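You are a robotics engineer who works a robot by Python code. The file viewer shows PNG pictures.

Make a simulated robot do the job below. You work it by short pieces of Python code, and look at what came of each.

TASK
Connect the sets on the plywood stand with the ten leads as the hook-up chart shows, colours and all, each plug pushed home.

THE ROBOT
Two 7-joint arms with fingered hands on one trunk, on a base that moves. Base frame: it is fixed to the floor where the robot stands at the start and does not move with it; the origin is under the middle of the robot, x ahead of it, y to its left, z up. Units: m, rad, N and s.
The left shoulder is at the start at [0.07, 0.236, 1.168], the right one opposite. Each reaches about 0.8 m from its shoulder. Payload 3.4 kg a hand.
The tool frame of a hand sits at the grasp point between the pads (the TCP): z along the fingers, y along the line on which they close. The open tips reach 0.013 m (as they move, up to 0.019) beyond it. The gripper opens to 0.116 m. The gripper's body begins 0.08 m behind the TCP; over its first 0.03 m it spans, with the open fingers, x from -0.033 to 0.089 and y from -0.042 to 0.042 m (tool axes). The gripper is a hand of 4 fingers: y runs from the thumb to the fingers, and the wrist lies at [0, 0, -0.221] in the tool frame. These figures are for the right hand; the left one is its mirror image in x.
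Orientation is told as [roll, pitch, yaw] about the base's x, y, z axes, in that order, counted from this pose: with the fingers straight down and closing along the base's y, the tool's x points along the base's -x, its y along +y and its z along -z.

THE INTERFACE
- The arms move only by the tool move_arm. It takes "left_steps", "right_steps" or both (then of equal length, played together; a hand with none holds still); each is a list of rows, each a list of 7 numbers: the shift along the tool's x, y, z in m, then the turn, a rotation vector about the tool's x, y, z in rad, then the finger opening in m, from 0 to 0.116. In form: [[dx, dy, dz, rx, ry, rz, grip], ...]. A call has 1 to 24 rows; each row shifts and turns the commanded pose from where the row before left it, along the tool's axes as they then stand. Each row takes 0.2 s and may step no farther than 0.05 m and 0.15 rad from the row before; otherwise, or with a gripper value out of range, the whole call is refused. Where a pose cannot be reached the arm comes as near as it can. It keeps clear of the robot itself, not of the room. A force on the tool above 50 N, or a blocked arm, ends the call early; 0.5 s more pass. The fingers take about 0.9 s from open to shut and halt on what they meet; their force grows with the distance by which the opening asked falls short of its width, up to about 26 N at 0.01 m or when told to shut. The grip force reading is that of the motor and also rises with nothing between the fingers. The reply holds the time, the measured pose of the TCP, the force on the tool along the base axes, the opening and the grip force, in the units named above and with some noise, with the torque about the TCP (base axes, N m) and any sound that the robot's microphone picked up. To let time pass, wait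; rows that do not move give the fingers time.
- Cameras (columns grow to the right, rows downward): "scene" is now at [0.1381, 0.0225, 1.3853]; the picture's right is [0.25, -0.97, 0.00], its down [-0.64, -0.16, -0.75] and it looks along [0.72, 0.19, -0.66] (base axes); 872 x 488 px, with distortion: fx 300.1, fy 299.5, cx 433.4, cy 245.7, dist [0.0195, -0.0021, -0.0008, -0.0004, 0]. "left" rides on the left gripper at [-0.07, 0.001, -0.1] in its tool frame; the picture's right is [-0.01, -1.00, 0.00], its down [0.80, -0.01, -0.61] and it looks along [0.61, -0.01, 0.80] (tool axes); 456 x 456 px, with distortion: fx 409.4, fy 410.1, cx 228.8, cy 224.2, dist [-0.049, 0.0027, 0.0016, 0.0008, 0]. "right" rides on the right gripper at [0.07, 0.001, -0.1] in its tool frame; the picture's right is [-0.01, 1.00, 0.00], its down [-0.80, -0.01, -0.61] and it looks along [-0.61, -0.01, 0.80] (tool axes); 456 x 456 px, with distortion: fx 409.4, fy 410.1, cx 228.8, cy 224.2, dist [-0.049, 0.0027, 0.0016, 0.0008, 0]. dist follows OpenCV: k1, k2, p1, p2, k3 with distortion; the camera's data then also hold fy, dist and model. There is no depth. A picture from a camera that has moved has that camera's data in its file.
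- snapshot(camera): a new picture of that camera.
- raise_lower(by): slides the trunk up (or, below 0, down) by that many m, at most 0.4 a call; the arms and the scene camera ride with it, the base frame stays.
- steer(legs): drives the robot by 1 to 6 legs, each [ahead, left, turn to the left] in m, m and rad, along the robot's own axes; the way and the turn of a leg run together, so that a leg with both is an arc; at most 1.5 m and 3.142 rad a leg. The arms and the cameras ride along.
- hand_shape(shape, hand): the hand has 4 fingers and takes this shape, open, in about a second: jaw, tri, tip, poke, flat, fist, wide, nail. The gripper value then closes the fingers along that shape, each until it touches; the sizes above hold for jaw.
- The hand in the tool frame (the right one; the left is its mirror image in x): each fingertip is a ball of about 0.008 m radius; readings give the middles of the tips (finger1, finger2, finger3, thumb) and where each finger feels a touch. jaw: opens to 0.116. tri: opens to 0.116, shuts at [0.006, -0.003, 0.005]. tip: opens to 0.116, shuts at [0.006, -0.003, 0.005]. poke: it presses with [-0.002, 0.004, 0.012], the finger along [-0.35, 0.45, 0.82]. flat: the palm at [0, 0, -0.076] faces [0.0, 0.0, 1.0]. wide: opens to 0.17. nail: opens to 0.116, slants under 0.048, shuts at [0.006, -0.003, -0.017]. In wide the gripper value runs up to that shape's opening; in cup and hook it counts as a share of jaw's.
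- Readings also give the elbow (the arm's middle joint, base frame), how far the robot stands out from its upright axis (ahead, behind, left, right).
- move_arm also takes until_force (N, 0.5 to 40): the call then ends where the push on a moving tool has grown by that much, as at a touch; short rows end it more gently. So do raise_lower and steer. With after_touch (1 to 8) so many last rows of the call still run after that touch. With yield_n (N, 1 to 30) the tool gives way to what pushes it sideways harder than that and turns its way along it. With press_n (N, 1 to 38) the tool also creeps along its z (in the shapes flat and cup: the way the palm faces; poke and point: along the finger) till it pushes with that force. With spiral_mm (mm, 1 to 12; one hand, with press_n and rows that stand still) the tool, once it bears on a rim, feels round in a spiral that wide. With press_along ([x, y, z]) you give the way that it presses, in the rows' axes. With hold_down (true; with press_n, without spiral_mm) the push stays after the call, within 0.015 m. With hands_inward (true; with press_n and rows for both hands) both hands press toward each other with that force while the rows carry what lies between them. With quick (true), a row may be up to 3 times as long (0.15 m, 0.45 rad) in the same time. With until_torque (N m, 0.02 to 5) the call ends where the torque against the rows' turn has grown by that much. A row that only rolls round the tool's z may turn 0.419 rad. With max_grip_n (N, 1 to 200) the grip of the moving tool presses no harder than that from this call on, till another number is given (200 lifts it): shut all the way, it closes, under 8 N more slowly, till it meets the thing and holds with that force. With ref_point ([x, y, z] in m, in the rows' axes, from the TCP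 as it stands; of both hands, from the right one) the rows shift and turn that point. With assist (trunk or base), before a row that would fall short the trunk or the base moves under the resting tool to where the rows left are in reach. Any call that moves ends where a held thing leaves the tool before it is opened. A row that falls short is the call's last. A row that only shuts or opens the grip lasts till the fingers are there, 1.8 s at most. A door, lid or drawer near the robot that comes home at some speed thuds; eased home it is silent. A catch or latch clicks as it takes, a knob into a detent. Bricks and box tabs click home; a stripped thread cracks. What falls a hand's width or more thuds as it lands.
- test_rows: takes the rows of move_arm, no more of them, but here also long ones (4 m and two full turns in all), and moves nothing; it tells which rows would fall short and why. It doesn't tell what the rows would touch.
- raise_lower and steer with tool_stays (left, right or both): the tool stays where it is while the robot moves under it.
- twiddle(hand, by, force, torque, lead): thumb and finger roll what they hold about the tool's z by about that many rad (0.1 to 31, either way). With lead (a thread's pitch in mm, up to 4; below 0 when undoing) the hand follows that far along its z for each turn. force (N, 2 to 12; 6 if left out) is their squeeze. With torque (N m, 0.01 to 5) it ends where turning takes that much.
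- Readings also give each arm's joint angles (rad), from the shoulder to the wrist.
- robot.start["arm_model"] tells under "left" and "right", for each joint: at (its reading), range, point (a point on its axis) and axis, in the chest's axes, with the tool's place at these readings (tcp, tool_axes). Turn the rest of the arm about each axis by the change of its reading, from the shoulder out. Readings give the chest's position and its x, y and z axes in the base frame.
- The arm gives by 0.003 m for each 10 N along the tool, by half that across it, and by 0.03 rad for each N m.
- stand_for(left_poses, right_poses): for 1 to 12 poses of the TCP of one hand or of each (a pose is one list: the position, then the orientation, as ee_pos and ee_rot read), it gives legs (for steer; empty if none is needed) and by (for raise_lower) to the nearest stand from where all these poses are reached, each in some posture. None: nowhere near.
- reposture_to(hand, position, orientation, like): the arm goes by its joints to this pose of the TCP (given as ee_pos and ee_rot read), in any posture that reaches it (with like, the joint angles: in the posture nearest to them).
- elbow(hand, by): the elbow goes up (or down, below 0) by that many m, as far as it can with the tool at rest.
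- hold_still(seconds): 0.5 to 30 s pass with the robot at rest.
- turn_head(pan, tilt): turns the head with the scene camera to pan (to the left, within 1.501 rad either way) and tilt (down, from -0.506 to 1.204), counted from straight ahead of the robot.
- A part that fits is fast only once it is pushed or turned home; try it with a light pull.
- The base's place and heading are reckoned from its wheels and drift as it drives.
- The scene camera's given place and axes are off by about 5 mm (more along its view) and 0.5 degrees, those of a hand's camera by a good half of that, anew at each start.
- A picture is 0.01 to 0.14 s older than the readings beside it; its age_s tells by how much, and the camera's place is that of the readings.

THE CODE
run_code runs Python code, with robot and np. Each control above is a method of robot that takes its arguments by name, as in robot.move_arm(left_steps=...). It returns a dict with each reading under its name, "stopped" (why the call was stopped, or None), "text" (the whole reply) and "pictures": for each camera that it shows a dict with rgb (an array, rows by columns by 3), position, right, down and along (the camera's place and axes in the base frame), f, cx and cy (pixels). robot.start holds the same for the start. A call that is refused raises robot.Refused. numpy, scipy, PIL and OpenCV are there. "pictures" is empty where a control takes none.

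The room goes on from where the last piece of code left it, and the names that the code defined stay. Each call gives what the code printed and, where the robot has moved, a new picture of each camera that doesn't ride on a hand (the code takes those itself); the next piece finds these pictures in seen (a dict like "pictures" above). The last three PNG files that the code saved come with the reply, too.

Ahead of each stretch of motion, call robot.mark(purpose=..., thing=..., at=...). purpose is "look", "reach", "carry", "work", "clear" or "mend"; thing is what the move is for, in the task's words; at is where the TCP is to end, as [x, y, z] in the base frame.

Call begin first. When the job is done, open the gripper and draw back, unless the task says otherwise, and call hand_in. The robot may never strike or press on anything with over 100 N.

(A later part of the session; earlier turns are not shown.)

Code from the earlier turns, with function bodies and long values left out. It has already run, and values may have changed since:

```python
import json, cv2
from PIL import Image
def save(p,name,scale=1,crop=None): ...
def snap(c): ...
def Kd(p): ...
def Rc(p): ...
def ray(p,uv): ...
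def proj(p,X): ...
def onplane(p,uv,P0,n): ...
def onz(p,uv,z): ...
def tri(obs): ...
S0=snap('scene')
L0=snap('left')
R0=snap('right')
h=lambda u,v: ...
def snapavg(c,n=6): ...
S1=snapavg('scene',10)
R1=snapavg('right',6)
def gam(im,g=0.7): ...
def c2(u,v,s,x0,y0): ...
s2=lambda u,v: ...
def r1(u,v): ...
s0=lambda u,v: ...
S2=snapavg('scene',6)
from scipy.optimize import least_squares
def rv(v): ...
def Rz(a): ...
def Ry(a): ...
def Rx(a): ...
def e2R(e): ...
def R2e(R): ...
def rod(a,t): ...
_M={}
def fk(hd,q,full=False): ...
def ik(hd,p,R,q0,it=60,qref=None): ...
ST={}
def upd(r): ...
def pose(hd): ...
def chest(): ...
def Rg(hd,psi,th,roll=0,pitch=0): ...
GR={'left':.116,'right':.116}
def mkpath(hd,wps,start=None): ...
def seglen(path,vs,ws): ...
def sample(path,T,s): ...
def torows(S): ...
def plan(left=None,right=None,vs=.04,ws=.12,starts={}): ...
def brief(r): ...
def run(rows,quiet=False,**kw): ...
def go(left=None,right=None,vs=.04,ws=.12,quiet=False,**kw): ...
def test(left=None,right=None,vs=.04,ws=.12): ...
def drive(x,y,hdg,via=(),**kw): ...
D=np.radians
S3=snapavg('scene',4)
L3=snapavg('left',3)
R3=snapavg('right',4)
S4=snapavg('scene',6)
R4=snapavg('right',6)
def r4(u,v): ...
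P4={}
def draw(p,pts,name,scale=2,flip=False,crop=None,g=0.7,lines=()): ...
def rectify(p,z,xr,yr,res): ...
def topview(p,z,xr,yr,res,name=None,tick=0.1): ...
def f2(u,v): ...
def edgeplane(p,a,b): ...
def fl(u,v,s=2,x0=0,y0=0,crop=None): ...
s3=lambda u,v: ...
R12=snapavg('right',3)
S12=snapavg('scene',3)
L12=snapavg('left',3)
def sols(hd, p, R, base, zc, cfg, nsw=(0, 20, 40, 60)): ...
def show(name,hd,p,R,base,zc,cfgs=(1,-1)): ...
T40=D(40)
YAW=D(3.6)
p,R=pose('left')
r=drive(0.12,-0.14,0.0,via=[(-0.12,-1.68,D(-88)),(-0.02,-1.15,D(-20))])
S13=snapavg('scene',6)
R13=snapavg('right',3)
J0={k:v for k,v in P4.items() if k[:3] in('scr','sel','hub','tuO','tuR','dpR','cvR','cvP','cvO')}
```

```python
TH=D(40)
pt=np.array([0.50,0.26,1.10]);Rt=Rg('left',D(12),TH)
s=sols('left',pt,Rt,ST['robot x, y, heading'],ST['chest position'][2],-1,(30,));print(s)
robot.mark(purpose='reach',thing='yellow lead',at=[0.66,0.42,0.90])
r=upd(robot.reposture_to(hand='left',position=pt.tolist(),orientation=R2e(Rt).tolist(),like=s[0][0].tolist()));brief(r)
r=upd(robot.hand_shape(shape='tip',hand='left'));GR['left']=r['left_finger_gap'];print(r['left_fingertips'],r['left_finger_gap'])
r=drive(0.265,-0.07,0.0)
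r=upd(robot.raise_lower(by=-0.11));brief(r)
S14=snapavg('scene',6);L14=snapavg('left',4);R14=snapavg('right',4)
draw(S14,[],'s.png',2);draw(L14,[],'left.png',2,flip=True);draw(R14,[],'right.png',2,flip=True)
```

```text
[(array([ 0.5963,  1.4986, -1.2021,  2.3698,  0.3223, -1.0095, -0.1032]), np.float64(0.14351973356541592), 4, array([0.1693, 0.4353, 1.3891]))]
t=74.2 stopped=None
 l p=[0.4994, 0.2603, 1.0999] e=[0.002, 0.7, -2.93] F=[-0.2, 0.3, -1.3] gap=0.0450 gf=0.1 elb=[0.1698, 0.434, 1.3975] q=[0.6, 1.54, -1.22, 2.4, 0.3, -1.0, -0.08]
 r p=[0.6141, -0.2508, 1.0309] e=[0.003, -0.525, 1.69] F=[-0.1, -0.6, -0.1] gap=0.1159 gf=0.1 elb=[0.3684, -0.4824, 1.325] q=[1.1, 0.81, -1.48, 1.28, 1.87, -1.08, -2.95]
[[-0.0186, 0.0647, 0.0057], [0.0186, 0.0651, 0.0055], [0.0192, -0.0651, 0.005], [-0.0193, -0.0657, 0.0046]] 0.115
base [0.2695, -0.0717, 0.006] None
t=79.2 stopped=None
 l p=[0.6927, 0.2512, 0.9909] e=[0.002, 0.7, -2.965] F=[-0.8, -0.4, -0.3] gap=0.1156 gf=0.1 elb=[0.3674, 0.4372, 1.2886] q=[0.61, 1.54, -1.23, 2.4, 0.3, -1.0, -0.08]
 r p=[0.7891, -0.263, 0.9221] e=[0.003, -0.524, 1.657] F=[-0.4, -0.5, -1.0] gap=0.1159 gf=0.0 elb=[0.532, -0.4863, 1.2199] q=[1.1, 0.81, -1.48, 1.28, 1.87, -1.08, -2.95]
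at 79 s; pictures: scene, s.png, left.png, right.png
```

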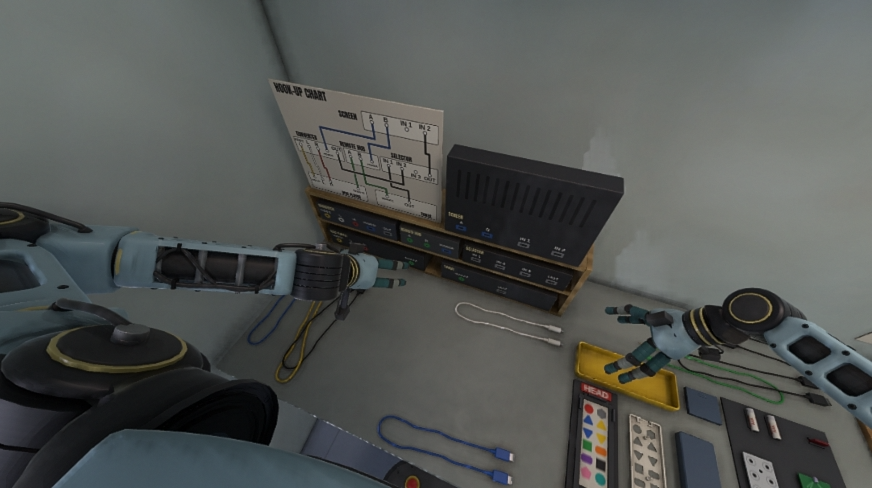

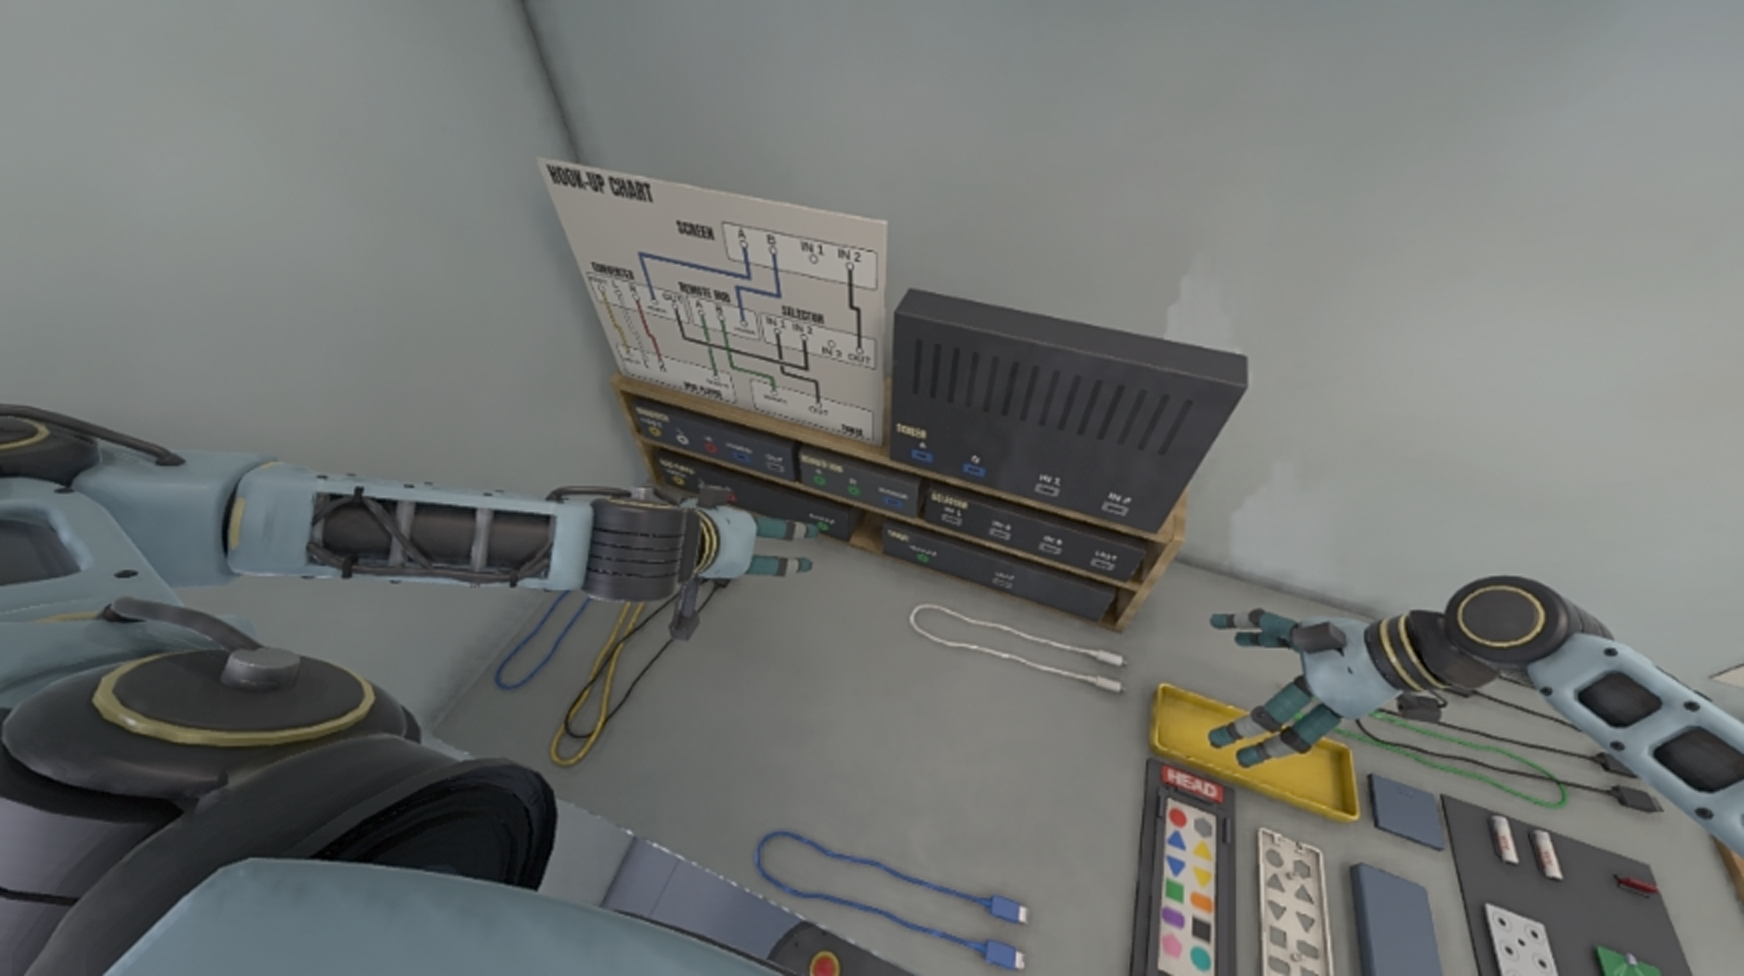

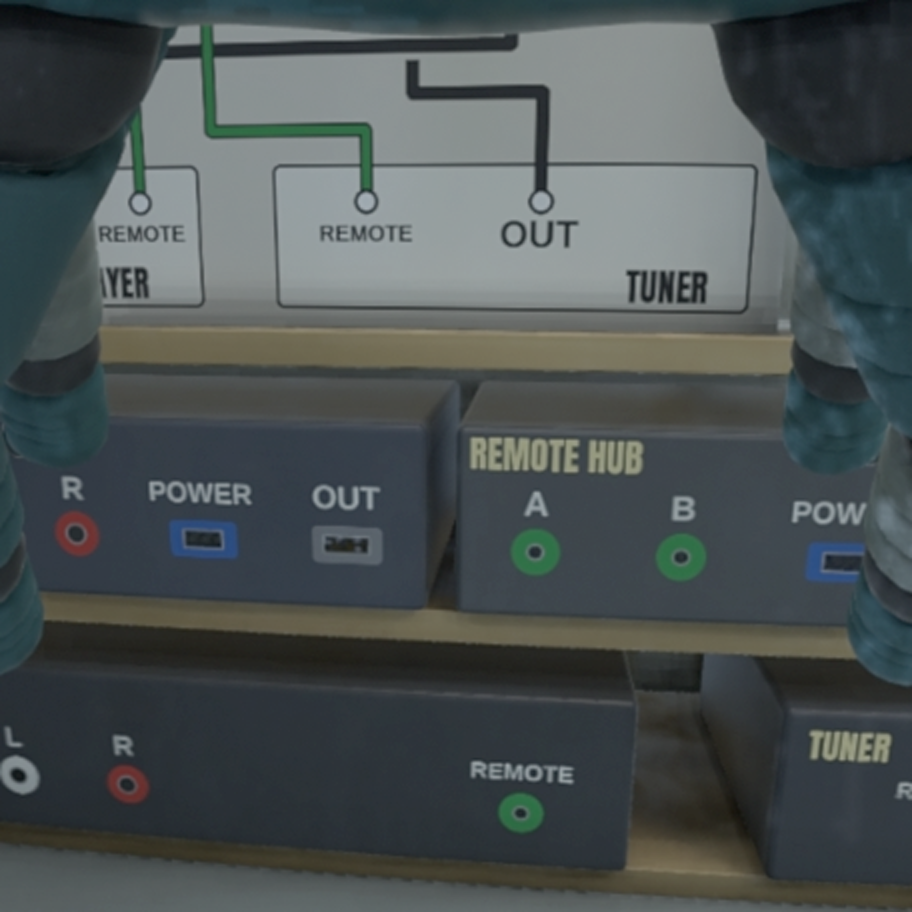

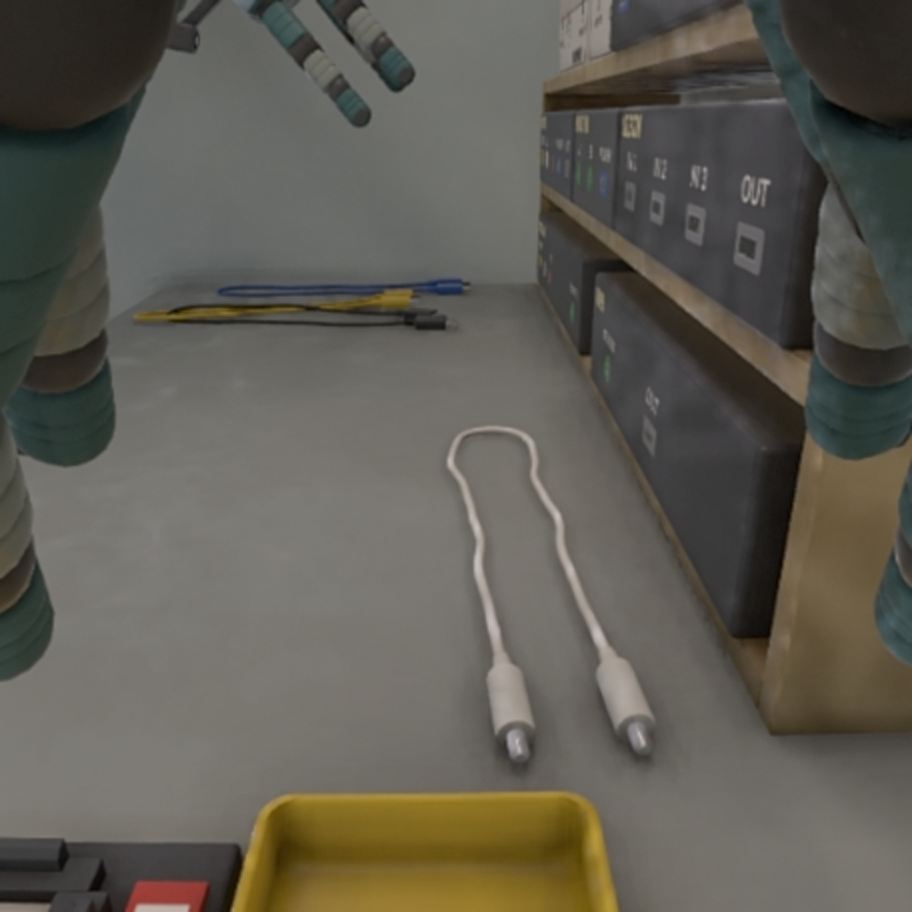

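```python
SP=dict(x=.8598,y=.2418,yaw=D(3.75))
def S2W(X,sp=None):
    sp=sp or SP;return np.asarray(X)@Rz(sp['yaw']).T+[sp['x'],sp['y'],0]
def W2S(X,sp=None):
    sp=sp or SP;return (np.asarray(X)-[sp['x'],sp['y'],0])@Rz(sp['yaw'])
JK={k:W2S(v) for k,v in J0.items()}
JK['cvL']=JK['cvR']+[0,.047,0];JK['cvV']=JK['cvR']+[0,.094,0];JK['dpL']=JK['dpR']+[0,.047,0];JK['dpV']=JK['dpR']+[0,.094,0];JK['scrIN2']=JK['scrIN1']+[0,-.071,0]
for k in JK:
    print(k,JK[k]);JK[k][0]=0;JK[k][2]={'sc':1.0355,'tu':.8415,'dp':.8415}.get(k[:2],.941)
def fitsp(obs,sp0):
    f=lambda x:np.concatenate([proj(p,S2W(JK[k],dict(x=x[0],y=x[1],yaw=x[2])))-uv for p,k,uv in obs])
    s=least_squares(f,[sp0['x'],sp0['y'],sp0['yaw']]);return dict(x=s.x[0],y=s.x[1],yaw=s.x[2]),s.fun.reshape(-1,2)
SP1=dict(SP)
obs=[(L14,k,fl(*uv)) for k,uv in dict(cvR=(77,534),cvP=(204,539),cvOUT=(347,545),hubA=(535,552),hubB=(681,557),dpRem=(520,813),dpR=(127,784),dpL=(19,775)).items()]
obs+=[(R14,k,fl(*uv)) for k,uv in dict(selOUT=(749,249),selIN3=(695,225),selIN2=(657,207),selIN1=(630,196),tuOUT=(649,435),tuRem=(607,368)).items()]
SP3,res=fitsp(obs,SP);print(SP3,res.round(1).tolist())
def panel(p,sp,ur,zr,res,w=0.,g=1):
    us=np.arange(ur[1],ur[0]-res/2,-res);zs=np.arange(zr[1],zr[0]-res/2,-res)
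    U,Z=np.meshgrid(us,zs);X=S2W(np.c_[np.full(U.size,w),U.ravel(),Z.ravel()],sp)
    uv=proj(p,X).reshape(len(zs),len(us),2).astype(np.float32)
    return cv2.remap(p['rgb'] if g==1 else gam(p['rgb'],g),uv[...,0],uv[...,1],cv2.INTER_CUBIC)
ims=[panel(L14,SP3,(JK[k][1]-.015,JK[k][1]+.015),(JK[k][2]-.015,JK[k][2]+.015),.0001,g=.7) for k in('cvR','cvP','cvOUT','hubA','dpL')]
Image.fromarray(np.hstack(ims)).save('j.png')
```

```text
scrA [-0.     -0.1329  1.0361]
scrB [ 0.     -0.1933  1.0355]
scrIN1 [ 0.0008 -0.272   1.0353]
selIN1 [ 0.0007 -0.1783  0.9402]
selIN2 [ 0.0017 -0.2365  0.9389]
selIN3 [ 0.0017 -0.2983  0.9396]
selOUT [ 0.0025 -0.3576  0.9391]
hubA [-0.     -0.      0.9406]
hubB [ 0.     -0.0473  0.9407]
hubP [ 0.0004 -0.1028  0.9411]
tuOUT [ 0.0032 -0.258   0.8407]
tuRem [ 0.0014 -0.148   0.8409]
dpRem [-0.0005  0.0008  0.8416]
dpR [-0.0008  0.1509  0.8434]
cvR [-0.002   0.1598  0.9431]
cvP [-0.0019  0.1115  0.9423]
cvOUT [-0.0014  0.0636  0.9416]
cvL [-0.002   0.2068  0.9431]
cvV [-0.002   0.2538  0.9431]
dpL [-0.0008  0.1979  0.8434]
dpV [-0.0008  0.2449  0.8434]
scrIN2 [ 0.0008 -0.343   1.0353]
{'x': np.float64(0.8325772646026767), 'y': np.float64(0.24410690014350464), 'yaw': np.float64(0.10052790658086352)} [[2.4, 4.6], [-2.0, 4.5], [-0.5, 5.0], [-3.1, 5.2], [-3.7, 5.4], [-4.4, 2.2], [2.2, 0.7], [7.2, 0.9], [-1.6, 5.2], [0.2, 3.8], [1.8, 2.3], [2.6, 1.9], [1.0, 1.7], [2.6, 1.0]]
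at 79 s; pictures: j.png
```

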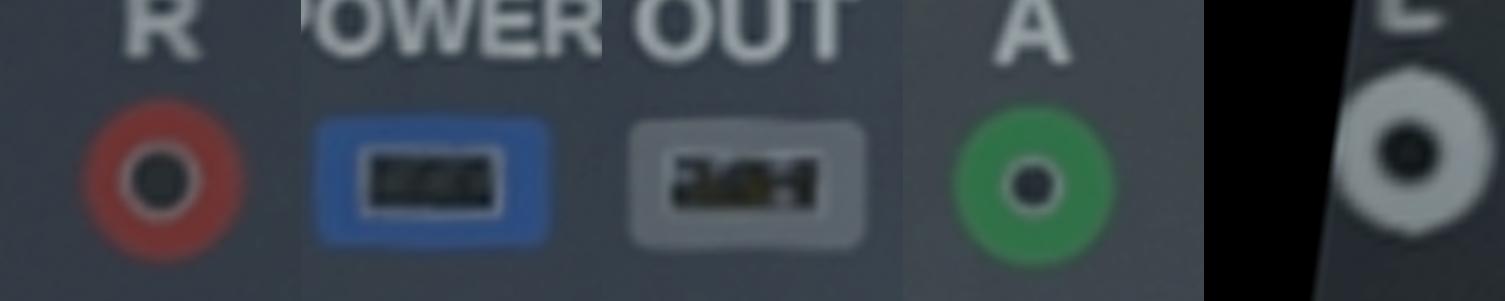

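```python
JT={k:'hdmi' for k in JK}
for k in('scrA','scrB','hubP','cvP'):JT[k]='usb'
for k in('hubA','hubB','dpRem','tuRem'):JT[k]='green'
for k,c in(('V','yellow'),('L','white'),('R','red')):JT['cv'+k]=JT['dp'+k]=c
COL=dict(hdmi=(105,108,115),usb=(40,75,150),green=(40,125,65),yellow=(150,125,30),white=(160,165,165),red=(130,40,40))
def templ(t,res,blur):
    rect=t in('hdmi','usb');hw,hh=(.014,.0085) if rect else (.01,.01)
    nx,ny=int(hw/res),int(hh/res);U,V=np.meshgrid(np.arange(-nx,nx+1)*res,np.arange(-ny,ny+1)*res)
    im=np.zeros(U.shape+(3,),np.float32)+(45,48,56)
    if rect:
        a=.0073 if t=='hdmi' else .0064
        im[(abs(U)<.012)&(abs(V)<.0065)]=COL[t];im[(abs(U)<a+.001)&(abs(V)<.0037)]=(110,115,125);im[(abs(U)<a)&(abs(V)<.0027)]=(30,30,32)
    else:
        rr=np.hypot(U,V);a=.0021 if t=='green' else .0031
        im[rr<.008]=COL[t];im[rr<a+.001]=(120,122,128);im[rr<a]=(30,30,32)
    return cv2.GaussianBlur(im.astype(np.float32),(0,0),max(blur/res,.5))
def detect(p,k,sp,win=.007,res=.00025):
    X=S2W(JK[k],sp);c=(X-p['position'])@Rc(p)
    if c[2]<.03 or abs(c[0]/c[2])>1.6: return None
    uv=proj(p,X);H,W=p['rgb'].shape[:2];m=.011*p['f']/c[2]
    if not(m<uv[0]<W-m and m<uv[1]<H-m): return None
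    T=templ(JT[k],res,.8*np.linalg.norm(c)/p['f']);n=int(win/res);hw=(T.shape[1]//2+n)*res;hh=(T.shape[0]//2+n)*res
    im=panel(p,sp,(JK[k][1]-hw,JK[k][1]+hw),(JK[k][2]-hh,JK[k][2]+hh),res,JK[k][0]).astype(np.float32)
    M=cv2.matchTemplate(im,T,cv2.TM_CCOEFF_NORMED);i,j=np.unravel_index(M.argmax(),M.shape)
    if not(0<i<M.shape[0]-1 and 0<j<M.shape[1]-1): return None
    sub=lambda a,b,c:.5*(a-c)/(a-2*b+c)
    du=-(j+sub(*M[i,j-1:j+2])-n)*res;dz=-(i+sub(*M[i-1:i+2,j])-n)*res
    return proj(p,S2W(JK[k]+[0,du,dz],sp)),float(M[i,j]),(du,dz)
EP={0:dict(x=.862,y=.245,yaw=D(3.75)),1:SP1,2:None,3:SP3}
obs=[(S13,k,h(*uv)) for k,uv in dict(scrA=(981,429),scrB=(1022,440),scrIN1=(1080,456),selIN1=(1001,483),selOUT=(1122,520),tuOUT=(1038,538),cvR=(802,421),cvV=(756,409),dpV=(768,451)).items()]
EP[2],res=fitsp(obs,SP3);print(EP[2],np.abs(res).max())
IM=[('scene',0,S0,'S0'),('scene',0,S1,'S1'),('scene',0,S2,'S2'),('right',0,R0,'R0'),('right',0,R1,'R1'),('scene',1,S3,'S3'),('right',1,R3,'R3'),('scene',1,S4,'S4'),('right',1,R4,'R4'),('scene',2,S13,'S13'),('right',2,R13,'R13'),('scene',3,S14,'S14'),('left',3,L14,'L14'),('right',3,R14,'R14')]
OB=[]
for cam,ep,p,nm in IM:
    o=[]
    for k in JK:
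        d=detect(p,k,EP[ep],.016 if cam=='scene' or nm in('R0','R1','R3','R4','R13','R14') else .01)
        if d and d[1]>.72: OB.append((cam,ep,p,k,d[0],nm));o.append('%s %.2f(%.0f,%.0f)'%(k,d[1],d[2][0]*1e3,d[2][1]*1e3))
    print(nm,o)
```

```text
{'x': np.float64(0.8446405899473922), 'y': np.float64(0.24965090783440835), 'yaw': np.float64(0.07882449916643831)} 1.2968116594600474
S0 ['scrA 0.83(-2,0)', 'scrIN1 0.90(-4,1)', 'cvL 0.93(2,-2)', 'cvV 0.84(0,-2)', 'dpL 0.94(0,-2)', 'dpV 0.85(-2,-2)', 'scrIN2 0.94(-4,1)']
S1 ['scrB 0.76(-2,1)', 'scrIN1 0.90(-4,1)', 'selIN2 0.87(-3,-0)', 'selOUT 0.82(-3,1)', 'hubA 0.82(-1,-1)', 'hubB 0.83(-2,0)', 'cvR 0.85(2,-0)', 'cvOUT 0.74(0,-0)', 'cvL 0.89(0,-0)', 'cvV 0.82(-2,-1)', 'dpL 0.93(-2,1)', 'dpV 0.81(-3,0)', 'scrIN2 0.87(-3,1)']
S2 ['scrA 0.86(-8,-6)', 'scrB 0.83(-8,-5)', 'scrIN1 0.86(-10,-4)', 'selIN1 0.81(-9,-6)', 'selIN2 0.82(-11,-6)', 'selIN3 0.79(-10,-5)', 'selOUT 0.88(-11,-4)', 'hubA 0.80(-9,-9)', 'hubB 0.82(-10,-8)', 'hubP 0.78(-7,-7)', 'cvR 0.82(-5,-11)', 'cvP 0.77(-4,-11)', 'cvOUT 0.85(-8,-10)', 'cvL 0.83(-7,-12)', 'dpL 0.86(-10,-12)', 'dpV 0.80(-12,-13)', 'scrIN2 0.91(-10,-3)']
R0 ['scrA 0.91(-3,-5)', 'scrB 0.93(-4,-4)', 'scrIN1 0.97(-7,-4)', 'scrIN2 0.98(-7,-4)']
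R1 ['scrA 0.89(-3,-7)', 'scrB 0.88(-4,-7)', 'scrIN1 0.94(-6,-6)', 'selIN1 0.90(-4,-9)', 'selIN2 0.92(-6,-9)', 'selIN3 0.88(-6,-8)', 'selOUT 0.86(-7,-8)', 'hubA 0.89(-1,-10)', 'hubB 0.90(-2,-10)', 'hubP 0.82(-1,-10)', 'cvOUT 0.85(1,-11)', 'scrIN2 0.98(-6,-5)']
S3 ['scrA 0.86(-6,-4)', 'scrB 0.85(-6,-3)', 'scrIN1 0.91(-7,-2)', 'selIN1 0.89(-7,-3)', 'selIN2 0.90(-9,-2)', 'selIN3 0.88(-7,-1)', 'selOUT 0.87(-7,-1)', 'hubA 0.81(-8,-6)', 'hubB 0.82(-9,-5)', 'hubP 0.80(-6,-5)', 'tuOUT 0.77(-9,-1)', 'tuRem 0.88(-9,-2)', 'dpRem 0.88(-9,-5)', 'cvOUT 0.85(-8,-7)', 'scrIN2 0.89(-6,-1)']
R3 ['scrIN1 0.88(-4,-3)', 'selIN1 0.78(-2,-6)', 'selIN3 0.81(-3,-4)', 'selOUT 0.74(-4,-3)', 'hubP 0.73(-0,-7)', 'tuRem 0.81(-3,-6)', 'dpRem 0.79(-0,-8)', 'scrIN2 0.86(-4,-3)']
S4 ['scrIN1 0.80(-1,4)', 'selIN1 0.75(-0,4)', 'selOUT 0.84(0,4)', 'hubA 0.86(-2,3)', 'hubB 0.88(-2,4)', 'tuRem 0.84(-1,7)', 'dpRem 0.84(-1,6)', 'dpR 0.77(-2,6)', 'cvR 0.80(0,3)', 'cvOUT 0.84(-1,3)', 'cvL 0.90(-2,3)', 'cvV 0.80(-4,3)', 'dpL 0.91(-4,6)', 'dpV 0.79(-7,5)', 'scrIN2 0.81(0,4)']
R4 ['scrB 0.77(9,-2)', 'scrIN1 0.94(4,-2)', 'selIN1 0.89(9,-6)', 'selIN2 0.91(5,-6)', 'selIN3 0.88(5,-6)', 'selOUT 0.91(3,-5)', 'hubB 0.80(14,-6)', 'tuOUT 0.82(6,-8)', 'tuRem 0.77(10,-8)']
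S13 ['scrA 0.76(1,-1)', 'scrB 0.82(1,-1)', 'scrIN1 0.92(-1,-1)', 'selIN1 0.80(1,-2)', 'selIN2 0.77(-1,-1)', 'selIN3 0.83(0,-2)', 'selOUT 0.84(-1,-2)', 'hubB 0.78(1,-1)', 'tuOUT 0.83(1,-1)', 'tuRem 0.87(2,-0)', 'cvR 0.84(4,-1)', 'cvL 0.91(2,-1)', 'cvV 0.78(1,-0)', 'dpL 0.92(1,1)', 'dpV 0.82(-1,1)', 'scrIN2 0.94(-1,-1)']
R13 ['dpRem 0.85(14,-9)']
S14 ['scrA 0.84(3,7)', 'scrB 0.82(4,6)', 'scrIN1 0.95(3,4)', 'selIN1 0.83(4,8)', 'selIN2 0.84(3,6)', 'selIN3 0.84(5,4)', 'selOUT 0.87(5,2)', 'hubA 0.85(-1,12)', 'hubB 0.86(-0,11)', 'hubP 0.77(4,9)', 'tuRem 0.86(3,12)', 'cvP 0.78(-1,15)', 'cvOUT 0.87(-2,14)', 'scrIN2 0.93(5,2)']
L14 ['hubA 0.96(2,-4)', 'hubB 0.95(2,-4)', 'dpRem 0.97(3,-2)', 'dpR 0.96(-2,-1)', 'cvR 0.97(-1,-3)', 'cvP 0.97(2,-3)', 'cvOUT 0.94(1,-3)']
R14 ['selIN2 0.86(-6,-1)', 'selIN3 0.88(0,-2)', 'selOUT 0.93(3,-3)', 'hubB 0.73(14,1)']
at 79 s; pictures: none, as the robot has not moved
```

```python
CAL={c:np.zeros(6) for c in('scene','left','right')}
def corr(p,x):
    R=Rc(p);q=dict(p);q['position']=np.array(p['position'])+R@x[:3];R2=R@rv(x[3:6])
    q['right'],q['down'],q['along']=R2.T;return q
def fproj(p,R,o,X):
    c=(X-o)@R;x=c[:,0]/c[:,2];y=c[:,1]/c[:,2];k1,k2,p1,p2,_=p['dist'];r2=x*x+y*y;f=1+k1*r2+k2*r2*r2
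    return np.c_[p['f']*(x*f+2*p1*x*y+p2*(r2+2*x*x))+p['cx'],p['fy']*(y*f+p1*(r2+2*y*y)+2*p2*x*y)+p['cy']]
JN=list(JK);SETS=['sc','se','hu','cv','tu','dp']
def BA(verbose=True):
    names=list(dict.fromkeys(o[5] for o in OB));eps=sorted(set(o[1] for o in OB))
    grp=[]
    for nm in names:
        oo=[o for o in OB if o[5]==nm];grp.append((oo[0][0],eps.index(oo[0][1]),oo[0][2],Rc(oo[0][2]),np.array([JN.index(o[3]) for o in oo]),np.array([o[4] for o in oo])))
    si=np.array([SETS.index(k[:2]) for k in JN]);cams=['scene','left','right'];nj=len(JN)
    x0=np.r_[np.concatenate([CAL[c] for c in cams]),[JK[k][1] for k in JN],[[JK[k][2] for k in JN if k[:2]==s][0] for s in SETS],np.zeros(6),np.ravel([[EP[e]['x'],EP[e]['y'],EP[e]['yaw']] for e in eps]),np.zeros(6*len(names))]
    def un(x):
        a=18;cal=x[:18].reshape(3,6);u=x[a:a+nj];a+=nj;z=x[a:a+6];w=x[a+6:a+12];a+=12
        return cal,np.c_[w[si],u,z[si]],w,x[a:a+3*len(eps)].reshape(-1,3),x[a+3*len(eps):].reshape(-1,6)
    sg=np.array([[.004,.004,.007,.007,.007,.007],[.002,.002,.0035,.004,.004,.004],[.002,.002,.0035,.004,.004,.004]])
    def f(x,raw=False):
        cal,J,w,ep,dn=un(x);out=[]
        for (cam,e,p,R,ids,uv),d in zip(grp,dn):
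            c=cal[cams.index(cam)]+d;X=J[ids]@Rz(ep[e,2]).T+[ep[e,0],ep[e,1],0]
            out.append((fproj(p,R@rv(c[3:]),p['position']+R@c[:3],X)-uv).ravel()/.25)
        if raw: return out
        return np.concatenate(out+[(cal/sg).ravel(),w/.0005,[J[JN.index('hubA'),1]/1e-5],(dn/[.0005,.0005,.0005,.0015,.0015,.0015]).ravel()])
    s=least_squares(f,x0,x_scale=1e-3,loss='soft_l1',f_scale=2.5,max_nfev=25)
    cal,J,w,ep,dn=un(s.x)
    for i,c in enumerate(cams):CAL[c]=cal[i]
    for i,k in enumerate(JN):JK[k]=J[i]
    for i,e in enumerate(eps):EP[e]=dict(x=ep[i,0],y=ep[i,1],yaw=ep[i,2])
    if verbose:
        sd=np.sqrt(np.diag(np.linalg.inv(s.jac.T@s.jac)))
        print('cal',cal*1e3,'\nsd',sd[:18].reshape(3,6)*1e3);print({k:np.round(v*1e3,1).tolist() for k,v in JK.items()});print(ep)
        print([(n,round(float(np.sqrt(np.mean(o**2))*.25),2)) for n,o in zip(names,f(s.x,True))])
BA()
```

```text
cal [[ 1.6611 -1.1392 -2.769  -5.5977 -1.4647  1.0663]
 [ 0.1354  2.2691 -3.2602 -0.3122  0.6249 -1.0774]
 [-0.5531  1.2633 -0.4012  0.4918 -0.0173  1.0676]] 
sd [[1.3219 1.5856 1.5711 1.3681 1.8921 1.8086]
 [1.411  1.6274 1.7095 3.3604 3.324  2.0948]
 [1.0623 1.3293 1.4138 1.2791 1.8911 1.9613]]
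{'scrA': [-0.4, -132.8, 1035.4], 'scrB': [-0.4, -193.1, 1035.4], 'scrIN1': [-0.4, -273.5, 1035.4], 'selIN1': [-0.1, -178.1, 939.3], 'selIN2': [-0.1, -238.3, 939.3], 'selIN3': [-0.1, -298.5, 939.3], 'selOUT': [-0.1, -358.5, 939.3], 'hubA': [-0.8, -0.0, 939.9], 'hubB': [-0.8, -48.0, 939.9], 'hubP': [-0.8, -101.2, 939.9], 'tuOUT': [-0.1, -259.0, 840.2], 'tuRem': [-0.1, -148.2, 840.2], 'dpRem': [-0.4, 1.7, 839.7], 'dpR': [-0.4, 151.1, 839.7], 'cvR': [-0.7, 161.3, 939.7], 'cvP': [-0.7, 114.5, 939.7], 'cvOUT': [-0.7, 63.8, 939.7], 'cvL': [-0.7, 207.3, 939.7], 'cvV': [-0.7, 253.3, 939.7], 'dpL': [-0.4, 197.2, 839.7], 'dpV': [-0.4, 242.2, 839.7], 'scrIN2': [-0.4, -343.8, 1035.4]}
[[0.8573 0.2409 0.0673]
 [0.859  0.2399 0.0663]
 [0.8409 0.2489 0.0784]
 [0.8352 0.2463 0.0973]]
[('S0', 0.21), ('S1', 0.13), ('S2', 0.21), ('R0', 0.13), ('R1', 0.18), ('S3', 0.23), ('R3', 0.12), ('S4', 0.15), ('R4', 0.13), ('S13', 0.17), ('R13', 0.41), ('S14', 0.54), ('L14', 0.16), ('R14', 1.29)]
at 79 s; pictures: none, as the robot has not moved
```

```python
def redetect(win=.005,thr=.75):
    OB.clear()
    for cam,ep,p,nm in IM:
        pc=corr(p,CAL[cam])
        for k in JK:
            v=S2W(JK[k],EP[ep])-pc['position']
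            if v@Rz(EP[ep]['yaw'])[:,0]/np.linalg.norm(v)<.28: continue
            d=detect(pc,k,EP[ep],win)
            if d and d[1]>thr: OB.append((cam,ep,p,k,d[0],nm))
OB[:]=[o for o in OB if o[5] not in('R14','R13')]
BA(False);redetect();BA()
print(sum(o[5]=='R14' for o in OB))
```

```text
cal [[  2.996   -3.7312  -1.7294 -13.8824  -2.721    0.041 ]
 [  0.6088   0.0072  -1.1087  -1.49    -1.3776   1.9766]
 [  0.4063  -0.7625   1.2929   3.4661   1.0649   1.1321]] 
sd [[1.2209 1.4889 1.5031 1.2443 1.7451 1.68  ]
 [1.3496 1.4847 1.3828 3.1844 3.2315 1.9668]
 [1.0266 1.2653 1.347  1.3929 1.8528 1.8627]]
{'scrA': [0.0, -133.2, 1032.2], 'scrB': [0.0, -193.3, 1032.2], 'scrIN1': [0.0, -273.5, 1032.2], 'selIN1': [-0.1, -178.3, 936.2], 'selIN2': [-0.1, -238.4, 936.2], 'selIN3': [-0.1, -298.6, 936.2], 'selOUT': [-0.1, -358.6, 936.2], 'hubA': [0.1, -0.0, 935.9], 'hubB': [0.1, -48.0, 935.9], 'hubP': [0.1, -101.1, 935.9], 'tuOUT': [-0.0, -258.9, 836.3], 'tuRem': [-0.0, -148.0, 836.3], 'dpRem': [0.1, 2.1, 835.8], 'dpR': [0.1, 152.3, 835.8], 'cvR': [-0.1, 162.1, 936.0], 'cvP': [-0.1, 115.1, 936.0], 'cvOUT': [-0.1, 64.0, 936.0], 'cvL': [-0.1, 207.2, 936.0], 'cvV': [-0.1, 252.2, 936.0], 'dpL': [0.1, 197.3, 835.8], 'dpV': [0.1, 242.2, 835.8], 'scrIN2': [0.0, -343.7, 1032.2]}
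[[0.8521 0.241  0.0702]
 [0.8555 0.2404 0.0696]
 [0.8363 0.246  0.0812]
 [0.8375 0.2466 0.0821]]
[('S0', 0.04), ('S1', 0.05), ('S2', 0.05), ('R0', 0.02), ('R1', 0.06), ('S3', 0.04), ('R3', 0.05), ('S4', 0.07), ('R4', 0.03), ('S13', 0.06), ('R13', 0.03), ('S14', 0.03), ('L14', 0.05), ('R14', 0.01)]
1
at 79 s; pictures: none, as the robot has not moved
```

```python
def C(p,cam): return corr(p,CAL[cam])
def toep(p,e_from,e_to):
    a,b=EP[e_from],EP[e_to];q=dict(p);q['position']=S2W(W2S(p['position'],a),b);Q=Rz(b['yaw']-a['yaw'])
    for k in('right','down','along'):q[k]=Q@np.array(p[k])
    return q
SP=dict(EP[3]);cS14=C(S14,'scene');cR14=C(R14,'right');cL14=C(L14,'left');cS13=toep(C(S13,'scene'),2,3);cR4=toep(C(R4,'right'),1,3);cS4=toep(C(S4,'scene'),1,3)
print('standBR',tri([(cR14,fl(772,733)),(cR4,r4(1228,1325))]))
print('standBR on plane',onplane(cR14,fl(772,733),S2W([-.002,0,0]),Rz(SP['yaw'])[:,0]))
print('white2 pin',tri([(cR14,fl(519,754)),(cR4,r4(950,1358)),(cS14,h(1123,686))]))
print('white1 pin',tri([(cR14,fl(643,747)),(cR4,r4(1088,1348)),(cS14,h(1127,663))]))
print('tableFL',tri([(cS13,h(592,640)),(cS4,h(418,722)),(toep(C(L3,'left'),1,3),h(73,294)),(toep(C(L0,'left'),0,3),h(8,152))]))
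print('wall/table',onz(cR14,fl(535,283),.807),onz(cR14,fl(165,285),.807))
_=topview(cS13,.813,(.38,.9),(.2,.62),.0005,'top.png',.05)
save(gam(R14['rgb'][::-1,::-1]),'right.png',8,(220,290,350,400))
```

```text
standBR (array([ 0.8754, -0.1726,  0.8032]), [array([ 1.4, -0.2]), array([-1.1,  0.1])])
standBR on plane [ 0.8711 -0.1854  0.8144]
white2 pin (array([ 0.801 , -0.1881,  0.8057]), [array([-0.9,  0.1]), array([-1.6,  1.4]), array([0.1, 0.9])])
white1 pin (array([ 0.835 , -0.1859,  0.8077]), [array([ 1.2, -0.4]), array([-0.4, -0.1]), array([ 0. , -0.2])])
tableFL (array([0.3942, 0.5249, 0.7934]), [array([ 0.2, -0.1]), array([0.8, 0.3]), array([-0.4,  0.2]), array([-1. ,  0.4])])
wall/table [0.8141 0.5302 0.807 ] [0.4056 0.5085 0.807 ]
at 79 s; pictures: top.png, right.png
```

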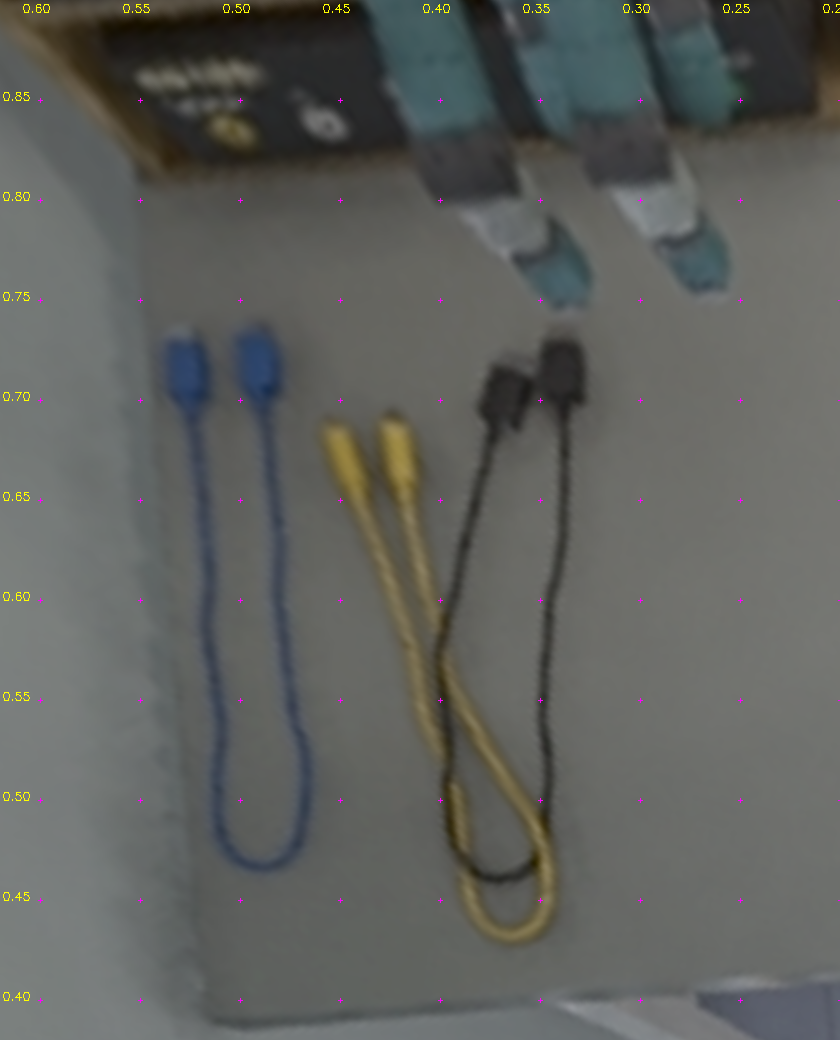

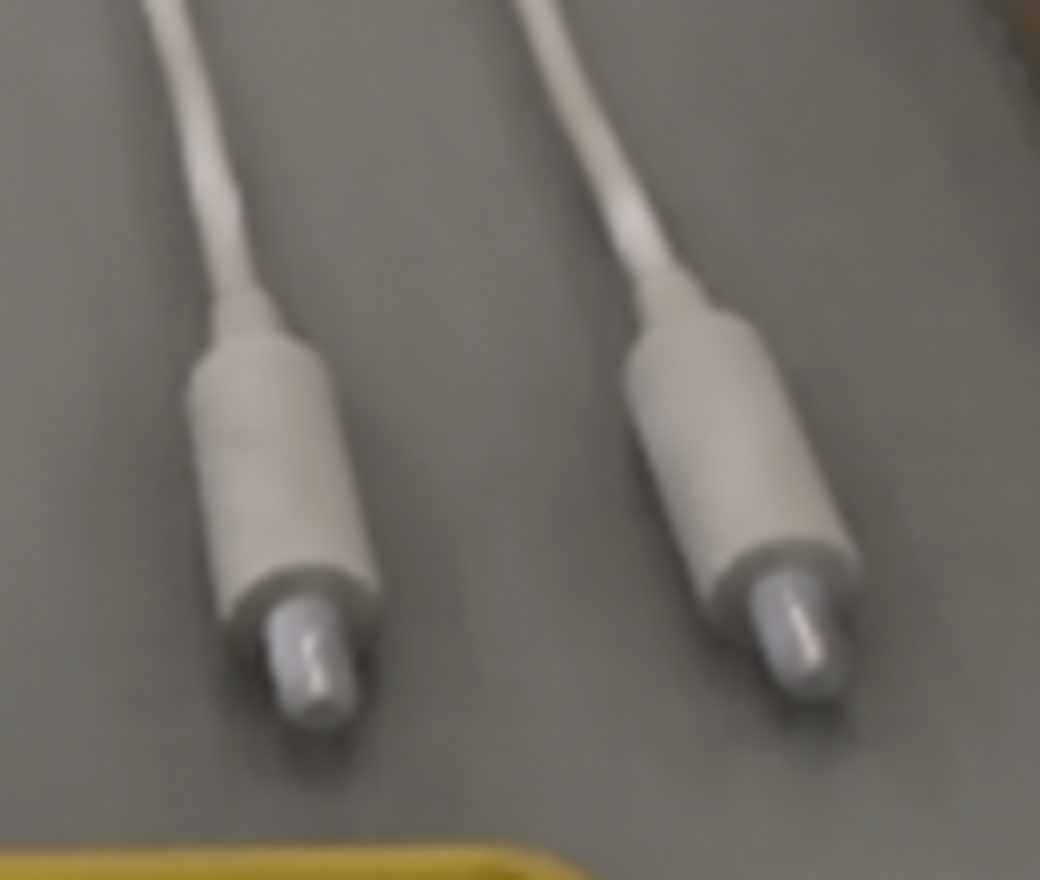

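```python
ZT=.800
def cs(cam,n=4):
    p=snapavg(cam,n);q=corr(p,CAL[cam]);q['raw']=p;q['cam']=cam
    if cam!='scene': q['tcp']=pose(cam)
    return q
Y2=onz(cS13,proj(cS13,[.674,.421,.813]),ZT+.006);print(Y2)
Rp=Rg('left',D(10),TH)
pre=Y2+np.array([-.02,-.003,.05])
robot.mark(purpose='reach',thing='yellow lead, first plug',at=Y2.tolist())
test(left=[([.66,.37,.92],Rp,.03),(pre,Rp,.024)])
r=go(left=[([.665,.38,.92],Rp,.03),(pre,Rp,.024)],vs=.035)
print(r['left_fingertips'])
A=cs('left');draw(A,[Y2],'left.png',2,flip=True);B=cs('right');draw(B,[],'right.png',6,flip=True,crop=(170,290,350,430))
```

```text
[0.6779 0.425  0.806 ]
7 rows: every row is in reach
left fingertips at the last pose, as now bent (base frame): [[0.658, 0.354, 0.839], [0.686, 0.36, 0.864], [0.663, 0.489, 0.864], [0.635, 0.484, 0.839]]
t=81.4 stopped=None
 l p=[0.6586, 0.4226, 0.854] e=[0.004, 0.7, -2.965] F=[0.5, 0.5, 0.7] gap=0.0216 gf=0.1 elb=[0.3562, 0.4366, 1.2831] q=[0.45, 1.55, -1.47, 1.78, -0.42, -0.36, 0.54]
 r p=[0.788, -0.2622, 0.9212] e=[0.003, -0.524, 1.657] F=[0.3, 0.5, 0.0] gap=0.1159 gf=0.0 elb=[0.5356, -0.4876, 1.2173] q=[1.1, 0.81, -1.48, 1.28, 1.87, -1.08, -2.95]
  >> left joints allow a turn about the tool's z of: [3.491, -2.443]
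[[-0.0192, 0.0184, 0.0045], [0.0195, 0.018, 0.004], [0.0186, -0.0181, 0.004], [-0.0192, -0.0191, 0.0051]]
at 81 s; pictures: scene, left.png, right.png
```

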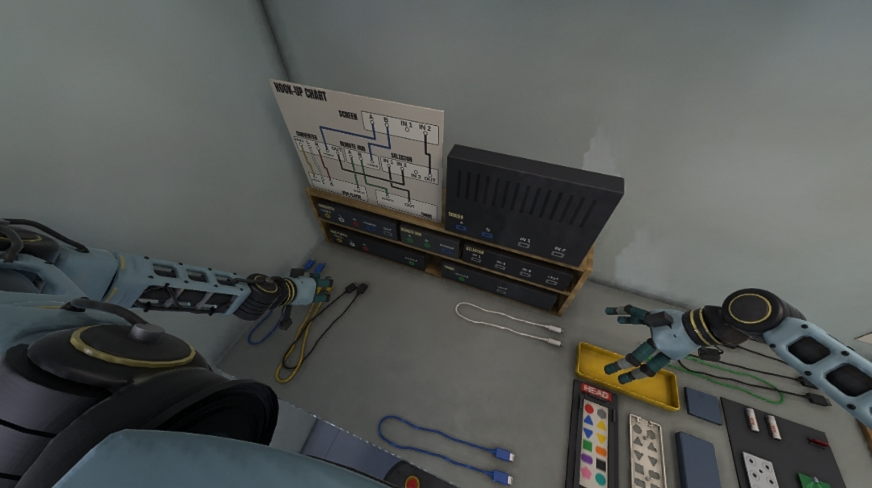

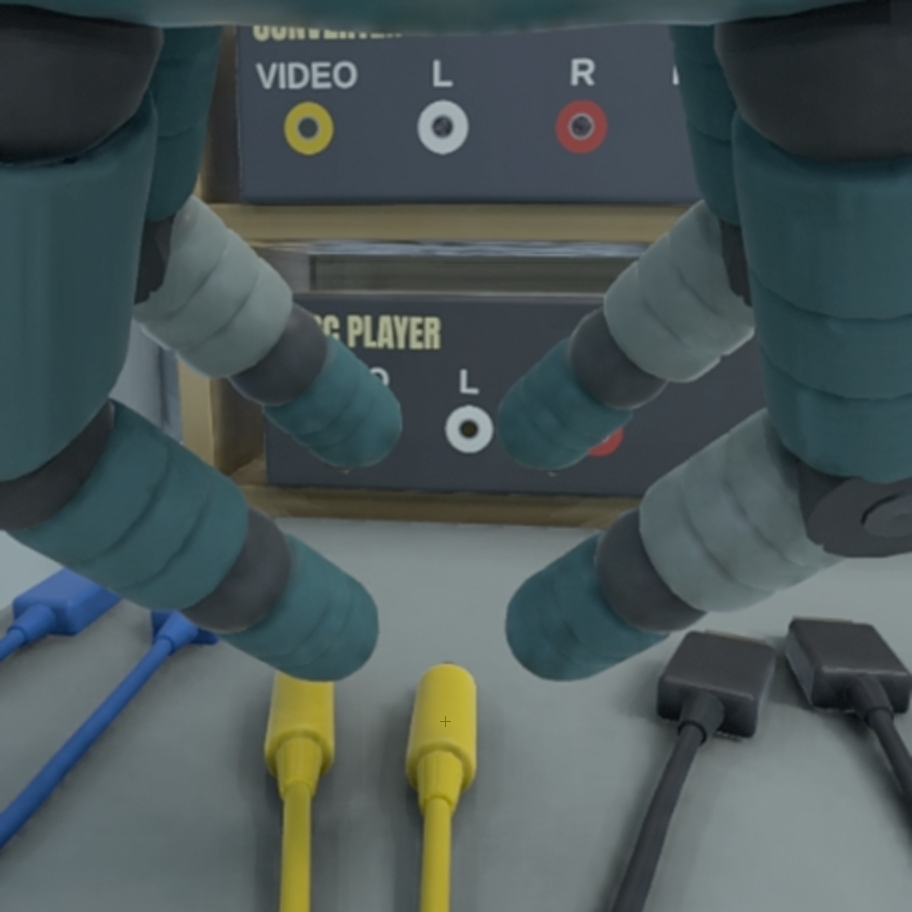

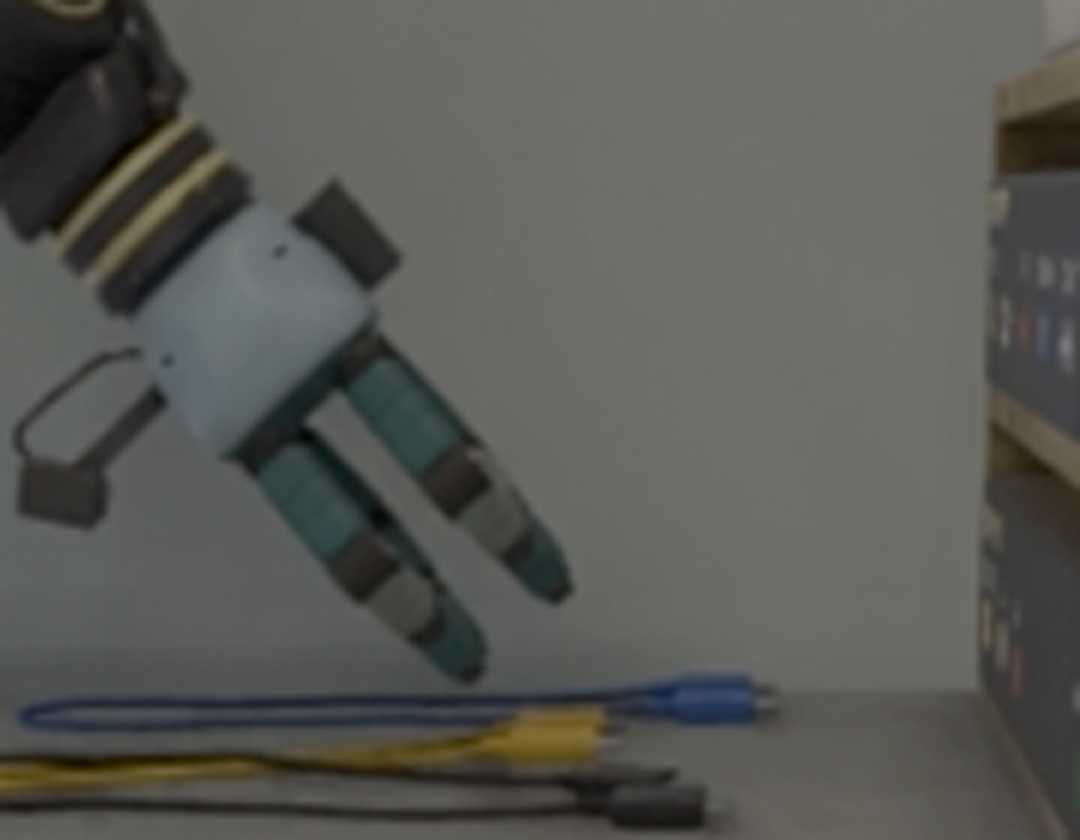

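```python
def zoom(p,box,s=6,name=None,polys=(),pts=(),g=.7,stretch=False,grid=True):
    # box and all coordinates in the upright (flipped) picture for hand cameras
    flip=p['rgb'].shape[1]==456
    im=p['rgb'][::-1,::-1] if flip else p['rgb'];x0,y0,x1,y1=box;im=im[y0:y1,x0:x1].astype(float)
    if stretch:
        lo,hi=np.percentile(im,[.5,97]);im=np.clip((im-lo)/(hi-lo),0,1)*255
    im=cv2.resize(gam(im,g),None,fx=s,fy=s,interpolation=cv2.INTER_CUBIC)
    T=lambda uv:(((455-np.asarray(uv,float)) if flip else np.asarray(uv,float))-[x0,y0]+.5)*s-.5
    if grid:
        for x in range((x0//10+1)*10,x1,10):
            X=int((x-x0+.5)*s);cv2.line(im,(X,0),(X,6),(255,255,0),1)
            if x%20==0:cv2.putText(im,str(x),(X-12,18),0,.4,(255,255,0),1)
        for y in range((y0//10+1)*10,y1,10):
            Y=int((y-y0+.5)*s);cv2.line(im,(0,Y),(6,Y),(255,255,0),1)
            if y%20==0:cv2.putText(im,str(y),(8,Y+4),0,.4,(255,255,0),1)
    for pl,col in polys: cv2.polylines(im,[np.round(T(pl)*16).astype(np.int32)],True,col,1,cv2.LINE_AA,4)
    for uv,col in pts: cv2.circle(im,tuple(np.round(T(uv)*16).astype(int).tolist()),24,col,-1,cv2.LINE_AA,4)
    if name: Image.fromarray(im).save(name)
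    return im
U=lambda u,v:np.array([455.-u,455.-v])
_=zoom(A,(110,310,400,440),6,'left.png')
# add this view to the calibration
IM.append(('left',3,A['raw'],'A1'));redetect();BA();SP=dict(EP[3]);A.update(corr(A['raw'],CAL['left']))
```

```text
cal [[  3.1267  -3.8803  -1.9843 -13.8994  -2.7695   0.0858]
 [  0.8507   0.0002  -1.4928  -2.329   -2.9999   0.7949]
 [  0.3427  -0.7317   1.1139   3.39     1.0411   1.2139]] 
sd [[1.2021 1.4751 1.4626 1.236  1.6989 1.5828]
 [1.31   1.4544 1.3465 2.68   2.9686 1.5811]
 [1.017  1.2548 1.3346 1.3829 1.8348 1.794 ]]
{'scrA': [-0.0, -133.2, 1032.3], 'scrB': [-0.0, -193.4, 1032.3], 'scrIN1': [-0.0, -273.6, 1032.3], 'selIN1': [-0.1, -178.4, 936.3], 'selIN2': [-0.1, -238.5, 936.3], 'selIN3': [-0.1, -298.7, 936.3], 'selOUT': [-0.1, -358.7, 936.3], 'hubA': [0.0, 0.0, 936.0], 'hubB': [0.0, -48.1, 936.0], 'hubP': [0.0, -101.1, 936.0], 'tuOUT': [-0.1, -259.0, 836.4], 'tuRem': [-0.1, -148.1, 836.4], 'dpRem': [0.1, 2.0, 835.8], 'dpR': [0.1, 152.3, 835.8], 'cvR': [-0.0, 162.3, 935.9], 'cvP': [-0.0, 115.2, 935.9], 'cvOUT': [-0.0, 64.1, 935.9], 'cvL': [-0.0, 207.3, 935.9], 'cvV': [-0.0, 252.3, 935.9], 'dpL': [0.1, 197.5, 835.8], 'dpV': [0.1, 242.3, 835.8], 'scrIN2': [-0.0, -343.8, 1032.3]}
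[[0.8523 0.241  0.07  ]
 [0.8556 0.2405 0.0695]
 [0.8365 0.246  0.0811]
 [0.8376 0.2466 0.0821]]
[('S0', 0.05), ('S1', 0.05), ('S2', 0.05), ('R0', 0.02), ('R1', 0.06), ('S3', 0.04), ('R3', 0.05), ('S4', 0.07), ('R4', 0.03), ('S13', 0.06), ('R13', 0.03), ('S14', 0.03), ('L14', 0.05), ('R14', 0.01), ('A1', 0.07)]
at 81 s; pictures: left.png
```

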